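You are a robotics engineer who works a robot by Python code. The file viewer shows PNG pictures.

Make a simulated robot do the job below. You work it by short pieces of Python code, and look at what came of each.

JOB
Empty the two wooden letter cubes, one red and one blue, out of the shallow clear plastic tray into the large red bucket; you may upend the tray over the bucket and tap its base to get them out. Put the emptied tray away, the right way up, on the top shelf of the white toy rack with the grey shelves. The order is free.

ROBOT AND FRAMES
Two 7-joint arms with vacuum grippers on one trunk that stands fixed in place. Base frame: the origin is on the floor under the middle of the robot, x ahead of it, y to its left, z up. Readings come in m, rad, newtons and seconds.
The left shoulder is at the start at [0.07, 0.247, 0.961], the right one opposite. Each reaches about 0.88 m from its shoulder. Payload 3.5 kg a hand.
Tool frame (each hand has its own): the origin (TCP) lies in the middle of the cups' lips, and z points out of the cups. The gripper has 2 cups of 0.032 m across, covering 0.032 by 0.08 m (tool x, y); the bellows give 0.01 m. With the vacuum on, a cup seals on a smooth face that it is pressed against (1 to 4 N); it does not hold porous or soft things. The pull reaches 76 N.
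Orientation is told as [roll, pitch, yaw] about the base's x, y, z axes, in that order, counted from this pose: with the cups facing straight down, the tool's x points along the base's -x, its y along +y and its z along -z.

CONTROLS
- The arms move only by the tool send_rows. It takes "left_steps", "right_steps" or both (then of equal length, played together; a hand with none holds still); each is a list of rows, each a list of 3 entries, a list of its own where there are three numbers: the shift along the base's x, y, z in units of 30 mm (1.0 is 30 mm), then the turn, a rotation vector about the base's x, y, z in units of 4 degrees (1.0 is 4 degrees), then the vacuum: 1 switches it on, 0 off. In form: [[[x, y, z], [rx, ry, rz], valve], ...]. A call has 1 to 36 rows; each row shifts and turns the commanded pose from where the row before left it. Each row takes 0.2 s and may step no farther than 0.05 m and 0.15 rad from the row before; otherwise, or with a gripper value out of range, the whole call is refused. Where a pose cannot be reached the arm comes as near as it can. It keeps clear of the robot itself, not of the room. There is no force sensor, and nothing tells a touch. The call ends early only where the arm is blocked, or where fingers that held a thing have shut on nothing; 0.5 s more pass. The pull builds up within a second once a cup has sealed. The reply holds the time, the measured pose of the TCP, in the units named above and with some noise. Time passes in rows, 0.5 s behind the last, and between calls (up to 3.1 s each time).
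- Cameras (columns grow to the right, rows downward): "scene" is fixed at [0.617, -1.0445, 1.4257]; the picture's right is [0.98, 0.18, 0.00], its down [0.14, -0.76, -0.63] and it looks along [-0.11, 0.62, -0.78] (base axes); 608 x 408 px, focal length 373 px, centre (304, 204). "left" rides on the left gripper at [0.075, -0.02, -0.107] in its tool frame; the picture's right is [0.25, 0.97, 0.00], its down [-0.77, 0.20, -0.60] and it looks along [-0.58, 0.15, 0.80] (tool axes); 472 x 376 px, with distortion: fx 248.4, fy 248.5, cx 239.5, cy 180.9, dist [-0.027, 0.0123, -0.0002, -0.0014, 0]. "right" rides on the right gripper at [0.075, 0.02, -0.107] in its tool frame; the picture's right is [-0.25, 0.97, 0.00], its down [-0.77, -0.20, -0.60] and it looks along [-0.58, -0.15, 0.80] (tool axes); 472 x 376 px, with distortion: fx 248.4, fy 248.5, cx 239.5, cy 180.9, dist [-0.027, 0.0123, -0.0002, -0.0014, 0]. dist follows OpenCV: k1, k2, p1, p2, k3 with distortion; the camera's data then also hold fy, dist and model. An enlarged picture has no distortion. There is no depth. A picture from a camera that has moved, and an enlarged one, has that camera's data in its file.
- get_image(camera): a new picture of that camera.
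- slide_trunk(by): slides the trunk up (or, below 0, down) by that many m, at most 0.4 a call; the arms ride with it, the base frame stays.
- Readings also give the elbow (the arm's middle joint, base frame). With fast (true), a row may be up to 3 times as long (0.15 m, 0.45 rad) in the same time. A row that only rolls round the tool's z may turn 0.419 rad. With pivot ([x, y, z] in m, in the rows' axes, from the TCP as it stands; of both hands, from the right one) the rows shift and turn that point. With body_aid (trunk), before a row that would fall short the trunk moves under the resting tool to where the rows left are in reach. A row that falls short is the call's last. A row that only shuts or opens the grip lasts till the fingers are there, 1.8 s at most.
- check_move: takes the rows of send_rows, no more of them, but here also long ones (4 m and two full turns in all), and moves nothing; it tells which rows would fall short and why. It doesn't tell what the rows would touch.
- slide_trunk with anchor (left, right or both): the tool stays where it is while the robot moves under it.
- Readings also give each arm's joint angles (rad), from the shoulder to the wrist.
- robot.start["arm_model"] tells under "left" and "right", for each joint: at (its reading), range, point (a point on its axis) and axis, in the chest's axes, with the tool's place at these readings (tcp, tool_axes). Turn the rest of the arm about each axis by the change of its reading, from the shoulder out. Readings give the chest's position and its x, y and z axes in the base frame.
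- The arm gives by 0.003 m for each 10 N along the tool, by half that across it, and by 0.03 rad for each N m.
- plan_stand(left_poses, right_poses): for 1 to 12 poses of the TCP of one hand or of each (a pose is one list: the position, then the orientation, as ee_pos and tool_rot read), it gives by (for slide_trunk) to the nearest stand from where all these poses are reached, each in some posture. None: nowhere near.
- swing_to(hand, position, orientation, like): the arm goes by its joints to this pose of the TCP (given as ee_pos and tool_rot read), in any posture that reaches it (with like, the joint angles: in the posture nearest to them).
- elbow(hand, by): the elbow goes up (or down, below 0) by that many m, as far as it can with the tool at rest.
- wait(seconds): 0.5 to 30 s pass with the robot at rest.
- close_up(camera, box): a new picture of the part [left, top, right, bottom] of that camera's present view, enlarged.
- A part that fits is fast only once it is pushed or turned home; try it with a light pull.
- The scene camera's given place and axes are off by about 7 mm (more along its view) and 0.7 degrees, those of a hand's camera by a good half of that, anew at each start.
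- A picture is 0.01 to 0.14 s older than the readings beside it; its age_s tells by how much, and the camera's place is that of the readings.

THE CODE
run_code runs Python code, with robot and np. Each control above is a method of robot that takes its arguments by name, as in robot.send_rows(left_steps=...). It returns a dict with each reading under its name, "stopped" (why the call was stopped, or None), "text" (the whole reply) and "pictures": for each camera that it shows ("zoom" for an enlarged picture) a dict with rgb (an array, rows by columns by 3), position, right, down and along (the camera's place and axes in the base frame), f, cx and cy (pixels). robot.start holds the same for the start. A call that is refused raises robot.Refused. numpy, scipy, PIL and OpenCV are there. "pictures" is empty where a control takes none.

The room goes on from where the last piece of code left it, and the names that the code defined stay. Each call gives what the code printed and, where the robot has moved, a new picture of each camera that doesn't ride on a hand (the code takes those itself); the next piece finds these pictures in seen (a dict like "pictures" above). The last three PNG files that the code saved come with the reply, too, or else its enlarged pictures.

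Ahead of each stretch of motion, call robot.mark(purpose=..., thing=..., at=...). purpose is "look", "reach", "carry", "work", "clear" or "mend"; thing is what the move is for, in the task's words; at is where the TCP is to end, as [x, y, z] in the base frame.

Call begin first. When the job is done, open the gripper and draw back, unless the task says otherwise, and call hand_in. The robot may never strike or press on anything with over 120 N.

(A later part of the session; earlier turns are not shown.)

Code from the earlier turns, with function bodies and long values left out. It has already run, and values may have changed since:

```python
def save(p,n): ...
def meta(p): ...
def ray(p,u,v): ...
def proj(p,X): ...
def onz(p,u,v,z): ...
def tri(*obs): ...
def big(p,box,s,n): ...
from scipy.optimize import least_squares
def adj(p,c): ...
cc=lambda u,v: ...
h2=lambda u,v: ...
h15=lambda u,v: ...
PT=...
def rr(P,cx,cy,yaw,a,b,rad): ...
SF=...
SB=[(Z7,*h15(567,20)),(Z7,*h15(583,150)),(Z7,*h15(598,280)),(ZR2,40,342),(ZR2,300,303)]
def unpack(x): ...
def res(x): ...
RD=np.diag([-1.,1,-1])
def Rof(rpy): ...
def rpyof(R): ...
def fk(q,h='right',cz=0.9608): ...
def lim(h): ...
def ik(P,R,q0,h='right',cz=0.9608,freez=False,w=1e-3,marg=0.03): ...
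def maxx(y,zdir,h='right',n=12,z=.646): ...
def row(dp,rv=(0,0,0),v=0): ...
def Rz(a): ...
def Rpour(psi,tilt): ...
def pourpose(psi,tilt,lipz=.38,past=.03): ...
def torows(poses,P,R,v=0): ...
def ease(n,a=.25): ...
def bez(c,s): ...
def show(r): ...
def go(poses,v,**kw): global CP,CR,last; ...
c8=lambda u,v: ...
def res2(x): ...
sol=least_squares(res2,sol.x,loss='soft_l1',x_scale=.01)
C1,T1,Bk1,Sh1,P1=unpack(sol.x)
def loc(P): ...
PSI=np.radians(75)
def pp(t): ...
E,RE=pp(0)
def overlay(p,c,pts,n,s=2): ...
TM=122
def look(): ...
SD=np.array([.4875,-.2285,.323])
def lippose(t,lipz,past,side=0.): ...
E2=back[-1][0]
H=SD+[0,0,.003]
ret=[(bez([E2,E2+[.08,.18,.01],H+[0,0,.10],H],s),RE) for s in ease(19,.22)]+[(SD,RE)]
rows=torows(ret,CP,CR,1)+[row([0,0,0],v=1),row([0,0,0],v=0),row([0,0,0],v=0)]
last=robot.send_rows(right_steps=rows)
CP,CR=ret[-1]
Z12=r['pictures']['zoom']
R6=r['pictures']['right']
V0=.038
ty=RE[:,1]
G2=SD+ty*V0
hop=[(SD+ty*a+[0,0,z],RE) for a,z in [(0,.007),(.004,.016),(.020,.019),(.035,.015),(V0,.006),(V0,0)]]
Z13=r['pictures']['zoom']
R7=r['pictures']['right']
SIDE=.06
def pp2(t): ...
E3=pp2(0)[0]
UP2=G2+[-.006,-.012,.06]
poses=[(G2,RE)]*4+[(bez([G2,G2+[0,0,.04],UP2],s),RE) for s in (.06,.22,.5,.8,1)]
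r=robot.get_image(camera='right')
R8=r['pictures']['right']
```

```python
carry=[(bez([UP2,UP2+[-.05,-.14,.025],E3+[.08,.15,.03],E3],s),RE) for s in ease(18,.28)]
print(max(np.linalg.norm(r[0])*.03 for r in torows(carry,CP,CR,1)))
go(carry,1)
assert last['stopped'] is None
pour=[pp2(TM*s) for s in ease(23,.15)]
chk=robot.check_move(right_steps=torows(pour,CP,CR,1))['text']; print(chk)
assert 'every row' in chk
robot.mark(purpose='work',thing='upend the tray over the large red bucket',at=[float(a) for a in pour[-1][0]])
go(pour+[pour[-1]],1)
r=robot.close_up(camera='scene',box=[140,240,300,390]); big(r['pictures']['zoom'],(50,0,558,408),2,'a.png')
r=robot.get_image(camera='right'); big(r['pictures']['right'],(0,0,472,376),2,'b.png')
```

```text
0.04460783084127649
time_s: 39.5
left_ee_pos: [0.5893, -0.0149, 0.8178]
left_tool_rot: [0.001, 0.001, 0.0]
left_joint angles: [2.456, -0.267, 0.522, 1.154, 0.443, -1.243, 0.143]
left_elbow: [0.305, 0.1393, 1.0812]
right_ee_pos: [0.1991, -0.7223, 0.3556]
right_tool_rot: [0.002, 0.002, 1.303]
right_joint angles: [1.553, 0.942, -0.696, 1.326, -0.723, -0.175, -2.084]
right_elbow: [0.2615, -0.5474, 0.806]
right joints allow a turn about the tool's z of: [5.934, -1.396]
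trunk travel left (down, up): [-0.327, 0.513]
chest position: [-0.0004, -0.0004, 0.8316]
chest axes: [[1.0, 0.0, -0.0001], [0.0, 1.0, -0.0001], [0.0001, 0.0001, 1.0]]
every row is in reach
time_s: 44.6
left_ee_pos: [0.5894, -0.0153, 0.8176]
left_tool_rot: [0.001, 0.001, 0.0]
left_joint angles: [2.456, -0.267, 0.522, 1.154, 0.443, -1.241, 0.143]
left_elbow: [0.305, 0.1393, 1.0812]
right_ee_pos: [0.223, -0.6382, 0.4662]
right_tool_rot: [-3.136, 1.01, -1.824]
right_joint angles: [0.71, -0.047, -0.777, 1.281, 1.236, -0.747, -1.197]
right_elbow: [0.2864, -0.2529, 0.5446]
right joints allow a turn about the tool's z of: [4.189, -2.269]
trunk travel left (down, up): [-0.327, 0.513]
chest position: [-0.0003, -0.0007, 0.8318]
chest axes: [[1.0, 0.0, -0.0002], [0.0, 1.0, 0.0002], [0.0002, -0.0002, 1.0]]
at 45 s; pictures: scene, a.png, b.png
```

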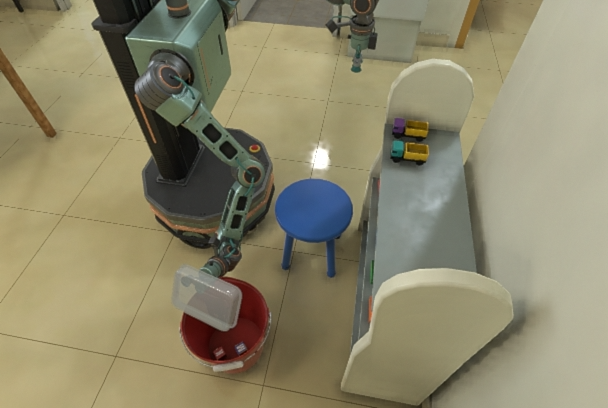

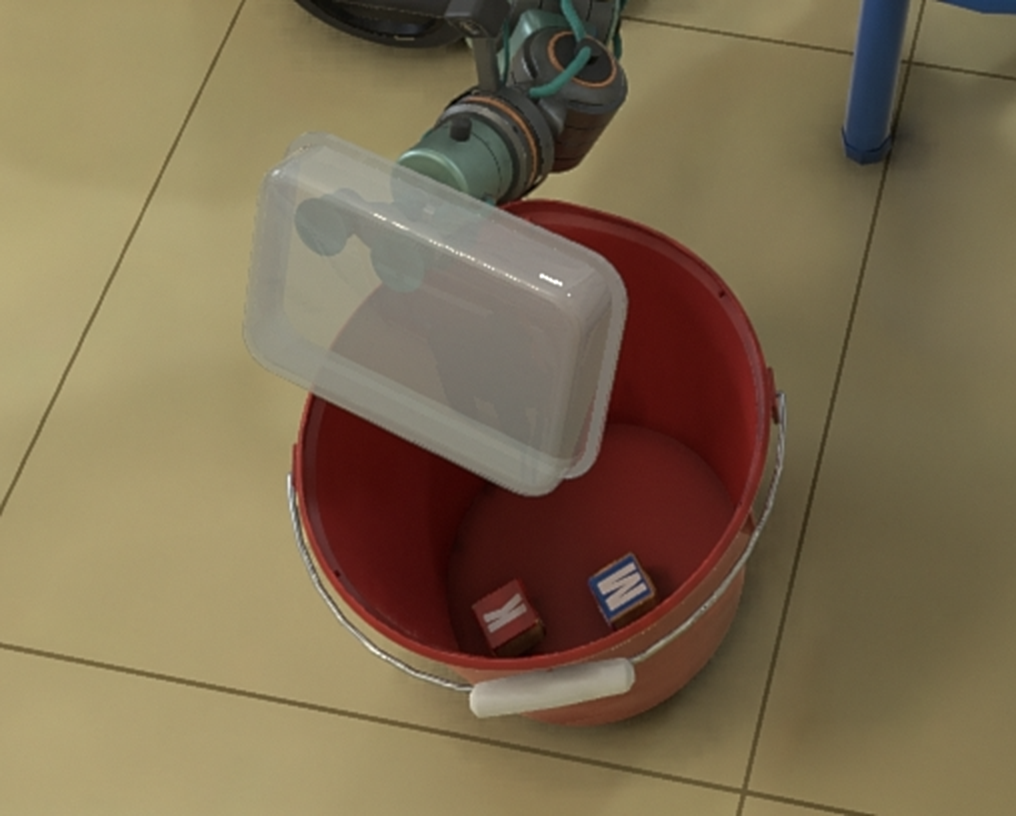

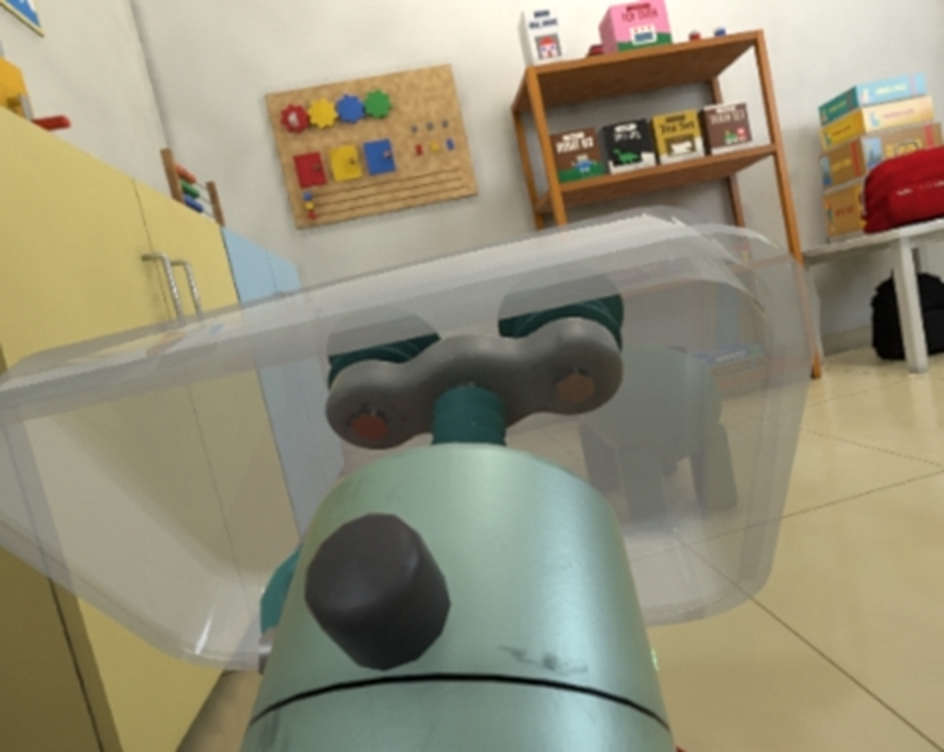

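```python
PL=np.array([.748,-.335,.645]); OV=PL+[-.002,0,.032]
def ss(x): x=np.clip(x,0,1); return np.interp(x,np.linspace(0,1,101),np.r_[0,ease(100,.22)])
N=34; P_=CP.copy()
ctrl=[P_,P_+[.07,-.02,.13],np.array([.44,-.37,.75]),OV]
S=ease(N,.25)
path=[(bez(ctrl,S[i]),Rpour(PSI*(1-ss((i+1-6)/23)),np.radians(TM)*(1-ss((i+1)/22)))) for i in range(N)]
rows=torows(path,CP,CR,1); print(max(np.linalg.norm(r[0])*.03 for r in rows),max(np.linalg.norm(r[1])*4 for r in rows))
cor=np.array([[x,y,z] for x in(.035,-.108) for y in(.069,-.145) for z in(.003,-.033)])
for p,R in path:
    W=p+cor@R.T; print(p,'tray',W.min(0),W.max(0),'wrist',p-R[:,2]*.19)
print(robot.check_move(right_steps=torows(path+[(PL,RD),(PL+[-.003,0,.06],RD)],CP,CR,1))['text'])
```

```text
0.0316963023567721 8.131635917708829
[ 0.2233 -0.6365  0.47  ] tray [ 0.1414 -0.7309  0.3607] [ 0.3754 -0.5738  0.5014] wrist [ 0.2652 -0.4799  0.3709]
[ 0.2244 -0.6368  0.4721] tray [ 0.1433 -0.7281  0.3618] [ 0.3763 -0.5745  0.504 ] wrist [ 0.2672 -0.477   0.3786]
[ 0.2266 -0.6371  0.476 ] tray [ 0.1471 -0.7223  0.3643] [ 0.3782 -0.5759  0.5089] wrist [ 0.2709 -0.4716  0.394 ]
[ 0.2301 -0.6374  0.4822] tray [ 0.1532 -0.7131  0.3695] [ 0.3813 -0.5781  0.5162] wrist [ 0.2763 -0.4648  0.4177]
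[ 0.2352 -0.637   0.4909] tray [ 0.1615 -0.7009  0.3783] [ 0.3856 -0.5805  0.5257] wrist [ 0.2831 -0.4582  0.4481]
[ 0.242  -0.6353  0.502 ] tray [ 0.1717 -0.6867  0.3912] [ 0.3915 -0.5822  0.5372] wrist [ 0.2909 -0.4528  0.4821]
[ 0.2506 -0.6318  0.5152] tray [ 0.1831 -0.6736  0.4071] [ 0.3997 -0.5799  0.5507] wrist [ 0.3008 -0.4486  0.5185]
[ 0.2608 -0.626   0.5297] tray [ 0.1924 -0.6745  0.4223] [ 0.4134 -0.5607  0.5689] wrist [ 0.314  -0.4455  0.5561]
[ 0.2723 -0.618   0.5447] tray [ 0.203  -0.6755  0.4396] [ 0.4288 -0.5393  0.587 ] wrist [ 0.3307 -0.4441  0.5939]
[ 0.2845 -0.6083  0.5595] tray [ 0.2146 -0.6768  0.4582] [ 0.4456 -0.5166  0.6043] wrist [ 0.3499 -0.4447  0.6307]
[ 0.2977 -0.5969  0.5739] tray [ 0.227  -0.6775  0.478 ] [ 0.4636 -0.4937  0.6205] wrist [ 0.3698 -0.4473  0.6662]
[ 0.3117 -0.5841  0.588 ] tray [ 0.2404 -0.6763  0.4989] [ 0.4824 -0.4715  0.6357] wrist [ 0.3882 -0.4509  0.6998]
[ 0.3267 -0.5702  0.6016] tray [ 0.2549 -0.6729  0.5206] [ 0.5016 -0.4505  0.6497] wrist [ 0.4042 -0.4551  0.7313]
[ 0.3425 -0.5552  0.6146] tray [ 0.2705 -0.6673  0.543 ] [ 0.5208 -0.4308  0.6624] wrist [ 0.4178 -0.4593  0.7603]
[ 0.3594 -0.5394  0.627 ] tray [ 0.2875 -0.6598  0.5657] [ 0.5398 -0.4126  0.6737] wrist [ 0.4288 -0.463   0.7865]
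[ 0.3772 -0.523   0.6386] tray [ 0.3059 -0.6506  0.5887] [ 0.5581 -0.3961  0.6836] wrist [ 0.4373 -0.4657  0.8095]
[ 0.3961 -0.5062  0.6494] tray [ 0.3259 -0.6397  0.6116] [ 0.5755 -0.3811  0.6919] wrist [ 0.4436 -0.467   0.8291]
[ 0.416  -0.4891  0.6593] tray [ 0.3477 -0.6274  0.6337] [ 0.5918 -0.3676  0.6989] wrist [ 0.4484 -0.466   0.8451]
[ 0.4371 -0.4719  0.6682] tray [ 0.3712 -0.6141  0.6532] [ 0.6072 -0.3553  0.7049] wrist [ 0.4551 -0.461   0.857 ]
[ 0.4592 -0.4549  0.676 ] tray [ 0.3964 -0.5999  0.6683] [ 0.6227 -0.3436  0.7105] wrist [ 0.4666 -0.4511  0.8658]
[ 0.4824 -0.4382  0.6827] tray [ 0.4232 -0.5854  0.6786] [ 0.6389 -0.3323  0.716 ] wrist [ 0.4841 -0.4375  0.8727]
[ 0.5069 -0.4221  0.6881] tray [ 0.4514 -0.5706  0.6851] [ 0.6561 -0.3218  0.7211] wrist [ 0.5069 -0.4221  0.8781]
[ 0.5325 -0.4067  0.6922] tray [ 0.481  -0.5558  0.6892] [ 0.6739 -0.3124  0.7252] wrist [ 0.5325 -0.4067  0.8822]
[ 0.5593 -0.3921  0.6949] tray [ 0.5121 -0.5411  0.6919] [ 0.6923 -0.3043  0.7279] wrist [ 0.5593 -0.3921  0.8849]
[ 0.5874 -0.3787  0.6961] tray [ 0.5446 -0.5268  0.6931] [ 0.7117 -0.2975  0.7291] wrist [ 0.5874 -0.3787  0.8861]
[ 0.6167 -0.3666  0.6957] tray [ 0.5775 -0.5135  0.6927] [ 0.7335 -0.2911  0.7287] wrist [ 0.6167 -0.3666  0.8857]
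[ 0.646  -0.3564  0.6937] tray [ 0.6093 -0.5022  0.6907] [ 0.7575 -0.2848  0.7267] wrist [ 0.646  -0.3564  0.8837]
[ 0.6734 -0.3485  0.6906] tray [ 0.638  -0.4937  0.6876] [ 0.7822 -0.2789  0.7236] wrist [ 0.6734 -0.3485  0.8806]
[ 0.6973 -0.3429  0.687 ] tray [ 0.6623 -0.4879  0.684 ] [ 0.8053 -0.2739  0.72  ] wrist [ 0.6973 -0.3429  0.877 ]
[ 0.7165 -0.3392  0.6834] tray [ 0.6815 -0.4842  0.6804] [ 0.8245 -0.2702  0.7164] wrist [ 0.7165 -0.3392  0.8734]
[ 0.7307 -0.337   0.6805] tray [ 0.6957 -0.482   0.6775] [ 0.8387 -0.268   0.7135] wrist [ 0.7307 -0.337   0.8705]
[ 0.7397 -0.3358  0.6785] tray [ 0.7047 -0.4808  0.6755] [ 0.8477 -0.2668  0.7115] wrist [ 0.7397 -0.3358  0.8685]
[ 0.7444 -0.3352  0.6774] tray [ 0.7094 -0.4802  0.6744] [ 0.8524 -0.2662  0.7104] wrist [ 0.7444 -0.3352  0.8674]
[ 0.746 -0.335  0.677] tray [ 0.711 -0.48   0.674] [ 0.854 -0.266  0.71 ] wrist [ 0.746 -0.335  0.867]
every row is in reach
at 45 s; pictures: scene
```

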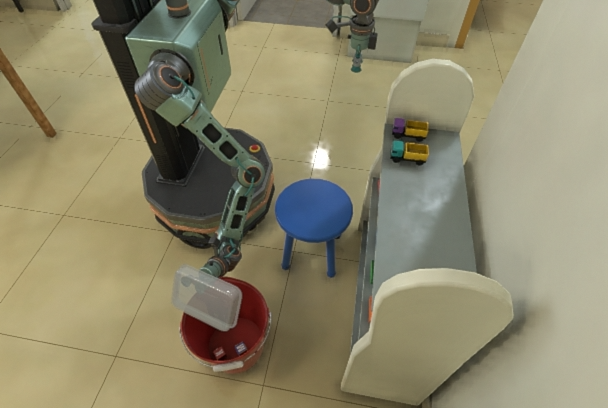

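```python
robot.mark(purpose='carry',thing='emptied tray to the top shelf of the toy rack',at=[float(a) for a in PL])
go(path,1)
r=robot.close_up(camera='scene',box=[355,120,490,260]); Z14=r['pictures']['zoom']; big(Z14,(80,0,528,408),2,'a.png')
r=robot.get_image(camera='right'); R9=r['pictures']['right']
ys=np.linspace(-.55,-.1,31); edge=np.c_[Sh1[0]+Sh1[2]*(ys+.35),ys,0*ys+Sh1[3]]
overlay(R9,C1[1],np.r_[edge,P1[8:12]],'b.png')
```

```text
time_s: 51.7
left_ee_pos: [0.5893, -0.015, 0.8179]
left_tool_rot: [0.001, 0.001, 0.0]
left_joint angles: [2.456, -0.267, 0.522, 1.154, 0.443, -1.241, 0.143]
left_elbow: [0.305, 0.1393, 1.0812]
right_ee_pos: [0.7435, -0.3355, 0.6767]
right_tool_rot: [0.001, 0.001, -0.001]
right_joint angles: [1.888, 0.117, 0.002, 0.553, 0.166, -1.332, -0.271]
right_elbow: [0.4149, -0.2872, 0.9167]
right joints allow a turn about the tool's z of: [3.665, -3.316]
trunk travel left (down, up): [-0.327, 0.513]
chest position: [-0.0005, -0.0004, 0.8318]
chest axes: [[1.0, 0.0, 0.0], [0.0, 1.0, -0.0001], [0.0, 0.0001, 1.0]]
at 52 s; pictures: scene, a.png, b.png
```

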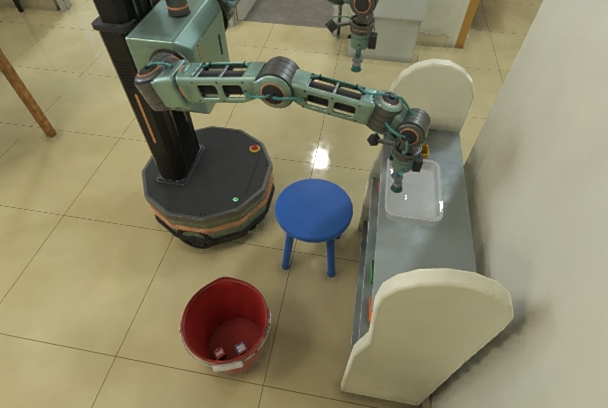

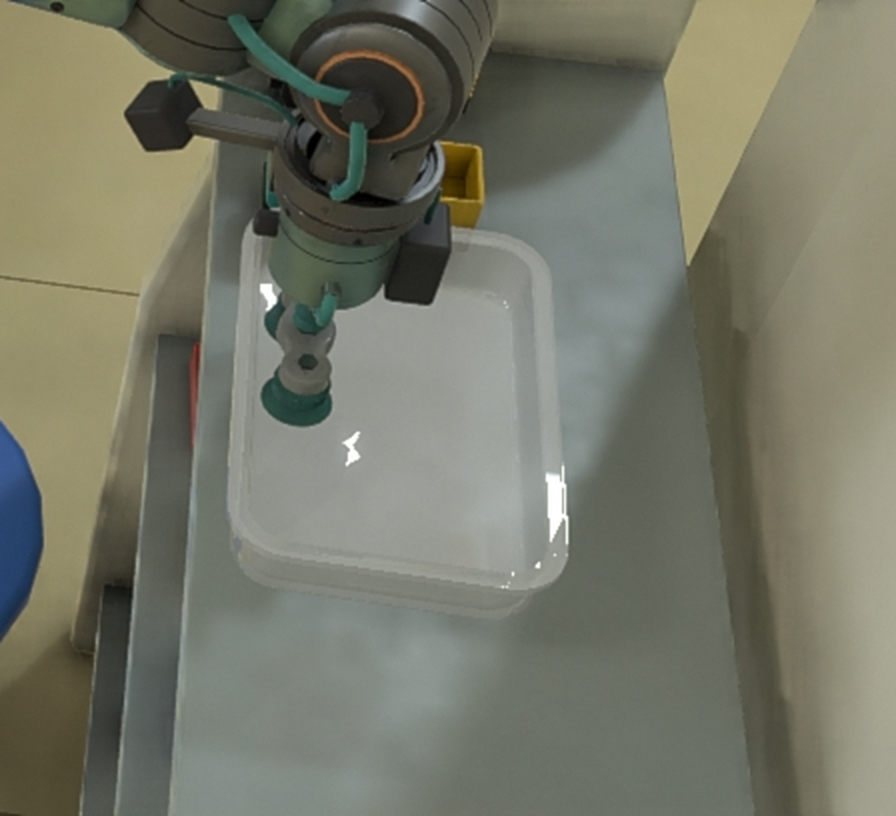

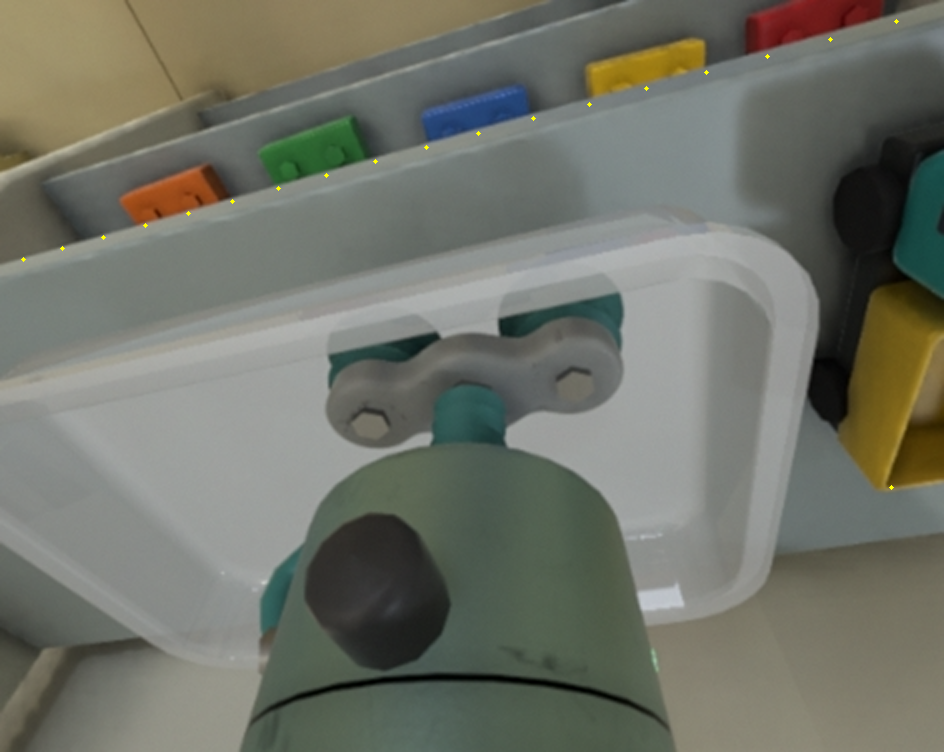

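```python
R9['cam']=1
SB+=[(R9,*h2(785,552)),(R9,*h2(940,535)),(R9,*h2(120,638))]
SF+=[(R9,*h2(300,184)),(R9,*h2(640,91)),(R9,*h2(900,21))]
PT['bed2'].append((R9,*h2(886,487),2))
sol=least_squares(res2,sol.x,loss='soft_l1',x_scale=.01); C2,T2,Bk2,Sh2,P2=unpack(sol.x); print(Sh2)
assert abs(Sh2[3]-.642)<.004
PL=np.array([.751,-.335,Sh2[3]+.0005])
down=[(OV+(PL-OV)*s,RD) for s in (.2,.55,.8,.93,1)]
chk=robot.check_move(right_steps=torows(down,CP,CR,1))['text']; print(chk); assert 'every row' in chk
robot.mark(purpose='carry',thing='emptied tray to the top shelf of the toy rack',at=[float(a) for a in PL])
go(down,1)
r=robot.close_up(camera='scene',box=[355,120,490,260]); Z15=r['pictures']['zoom']; big(Z15,(80,0,528,408),2,'a.png')
r=robot.get_image(camera='right'); R10=r['pictures']['right']; big(R10,(0,0,472,376),2,'b.png')
```

```text
[0.7037 0.9414 0.0055 0.6429]
every row is in reach
time_s: 53.1
left_ee_pos: [0.5889, -0.015, 0.8181]
left_tool_rot: [0.001, 0.001, -0.001]
left_joint angles: [2.456, -0.267, 0.522, 1.154, 0.443, -1.241, 0.143]
left_elbow: [0.305, 0.1393, 1.0812]
right_ee_pos: [0.7488, -0.3345, 0.6437]
right_tool_rot: [-0.001, -0.001, -0.001]
right_joint angles: [1.799, 0.117, 0.009, 0.468, 0.148, -1.326, -0.255]
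right_elbow: [0.4235, -0.286, 0.8813]
right joints allow a turn about the tool's z of: [3.491, -3.316]
trunk travel left (down, up): [-0.327, 0.513]
chest position: [-0.0008, -0.0003, 0.8319]
chest axes: [[1.0, -0.0001, 0.0004], [0.0001, 1.0, -0.0002], [-0.0004, 0.0002, 1.0]]
at 53 s; pictures: scene, a.png, b.png
```

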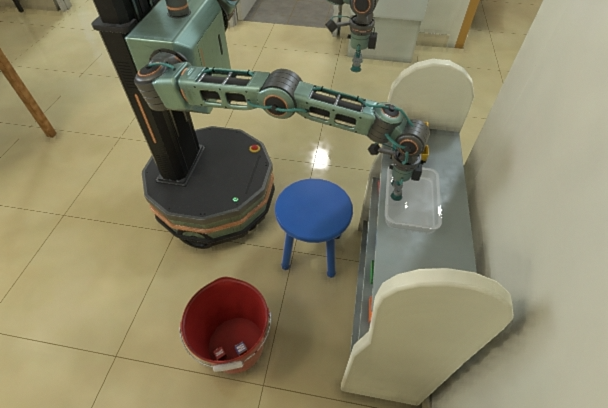

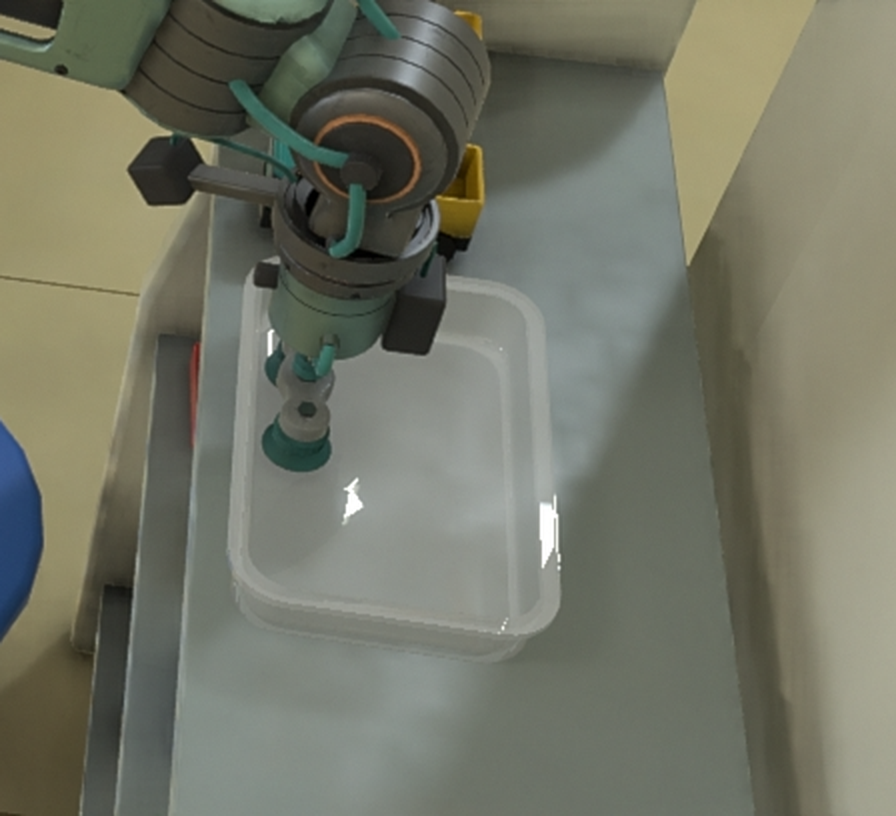

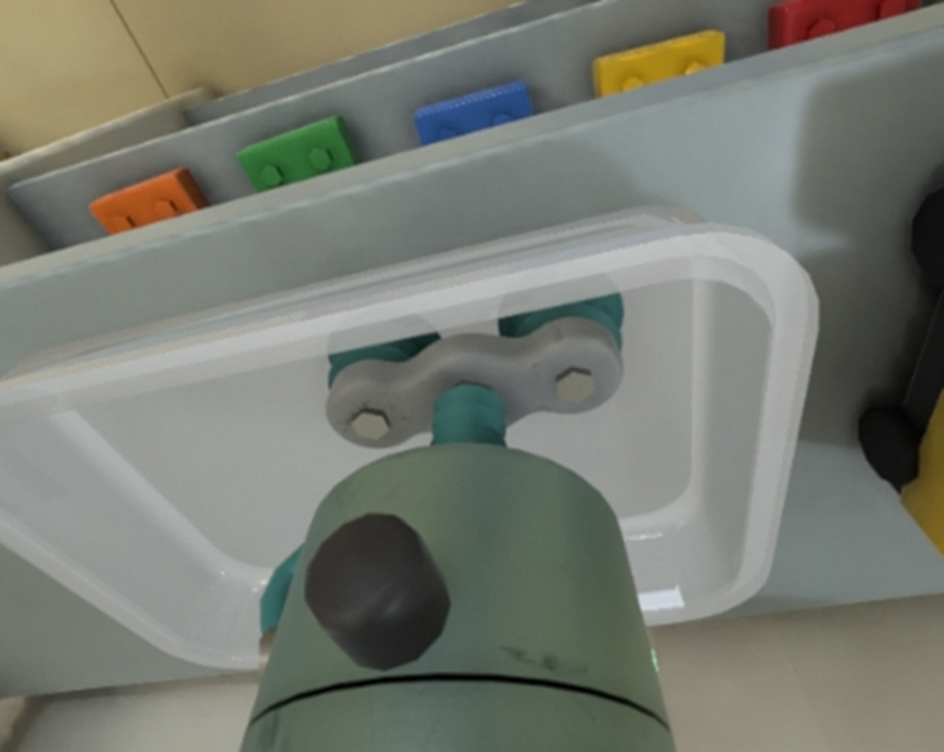

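```python
END=np.array([.60,-.36,.775])
out=[(PL+[0,0,-.001],RD)]*3+[(PL+np.array(d),RD) for d in [(0,0,.008),(-.001,0,.028),(-.003,0,.052),(-.012,-.002,.078),(-.035,-.006,.100),(-.068,-.011,.116),(-.104,-.017,.126),(-.134,-.022,.130)]]+[(END,RD)]
chk=robot.check_move(right_steps=torows(out,CP,CR,0))['text']; print(chk); assert 'every row' in chk
robot.mark(purpose='clear',thing='emptied tray on the top shelf',at=[float(a) for a in END])
go(out,0)
r=robot.close_up(camera='scene',box=[355,105,490,260]); Z16=r['pictures']['zoom']; big(Z16,(80,0,528,408),2,'a.png')
r=robot.close_up(camera='scene',box=[165,265,290,385]); Z17=r['pictures']['zoom']; save(Z17,'b.png')
r=robot.get_image(camera='right'); big(r['pictures']['right'],(0,0,472,376),2,'c.png')
```

```text
every row is in reach
time_s: 56.0
left_ee_pos: [0.5896, -0.0152, 0.8175]
left_tool_rot: [0.001, 0.002, 0.0]
left_joint angles: [2.457, -0.269, 0.522, 1.15, 0.443, -1.246, 0.143]
left_elbow: [0.308, 0.1381, 1.0763]
right_ee_pos: [0.6013, -0.3609, 0.773]
right_tool_rot: [-0.001, -0.001, -0.001]
right_joint angles: [2.524, 0.192, -0.026, 1.447, 0.286, -1.044, -0.382]
right_elbow: [0.2971, -0.3163, 1.0974]
right joints allow a turn about the tool's z of: [4.014, -3.665]
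trunk travel left (down, up): [-0.327, 0.513]
chest position: [0.0004, -0.0005, 0.8297]
chest axes: [[1.0, 0.0, -0.0005], [0.0, 1.0, 0.0001], [0.0005, -0.0001, 1.0]]
at 56 s; pictures: scene, a.png, b.png, c.png
```

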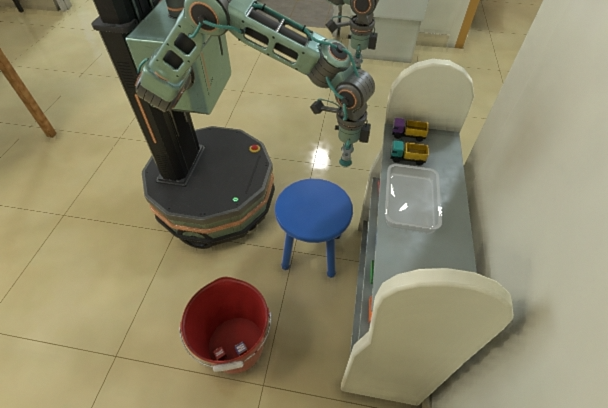

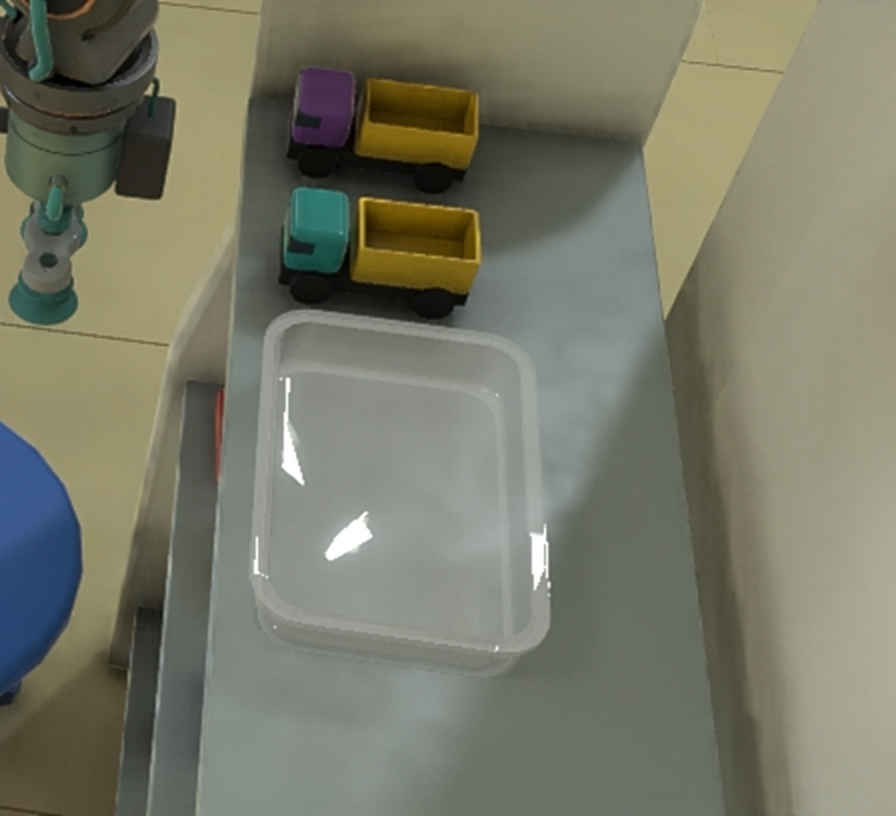

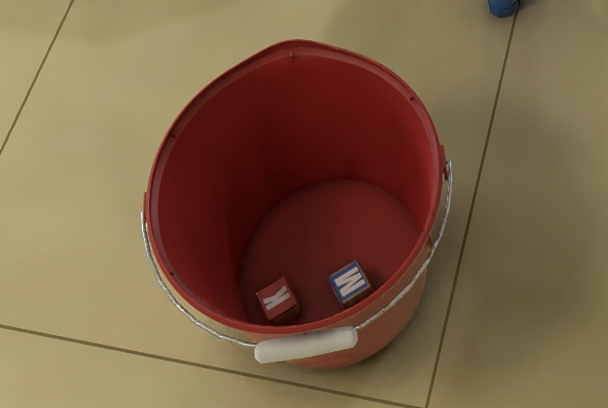

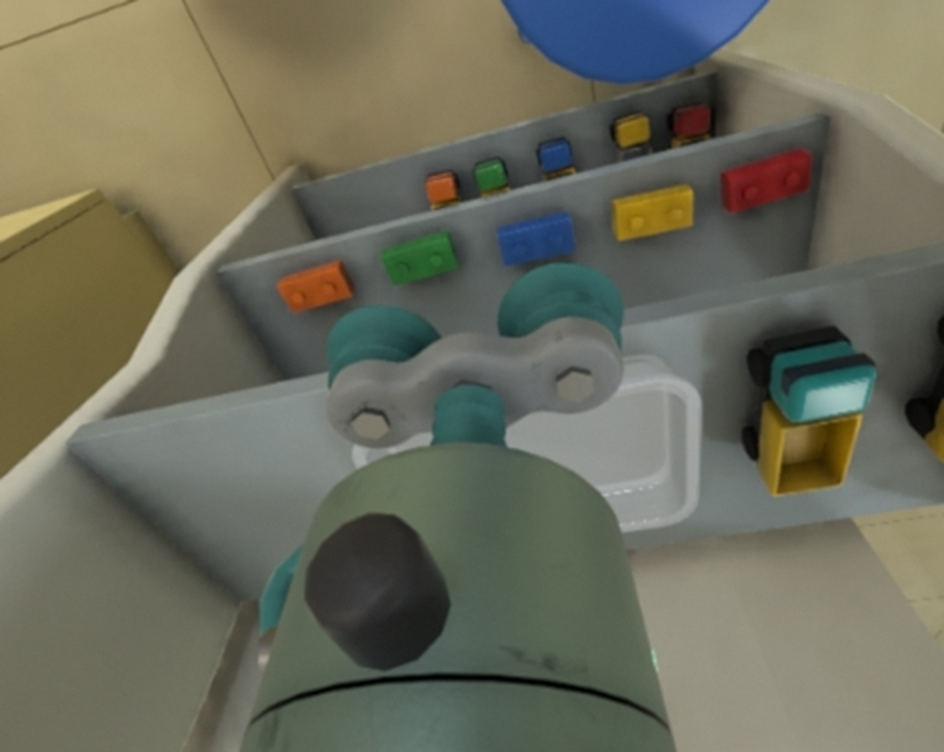

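Request:
hand_in()

```text
Handed in.
```

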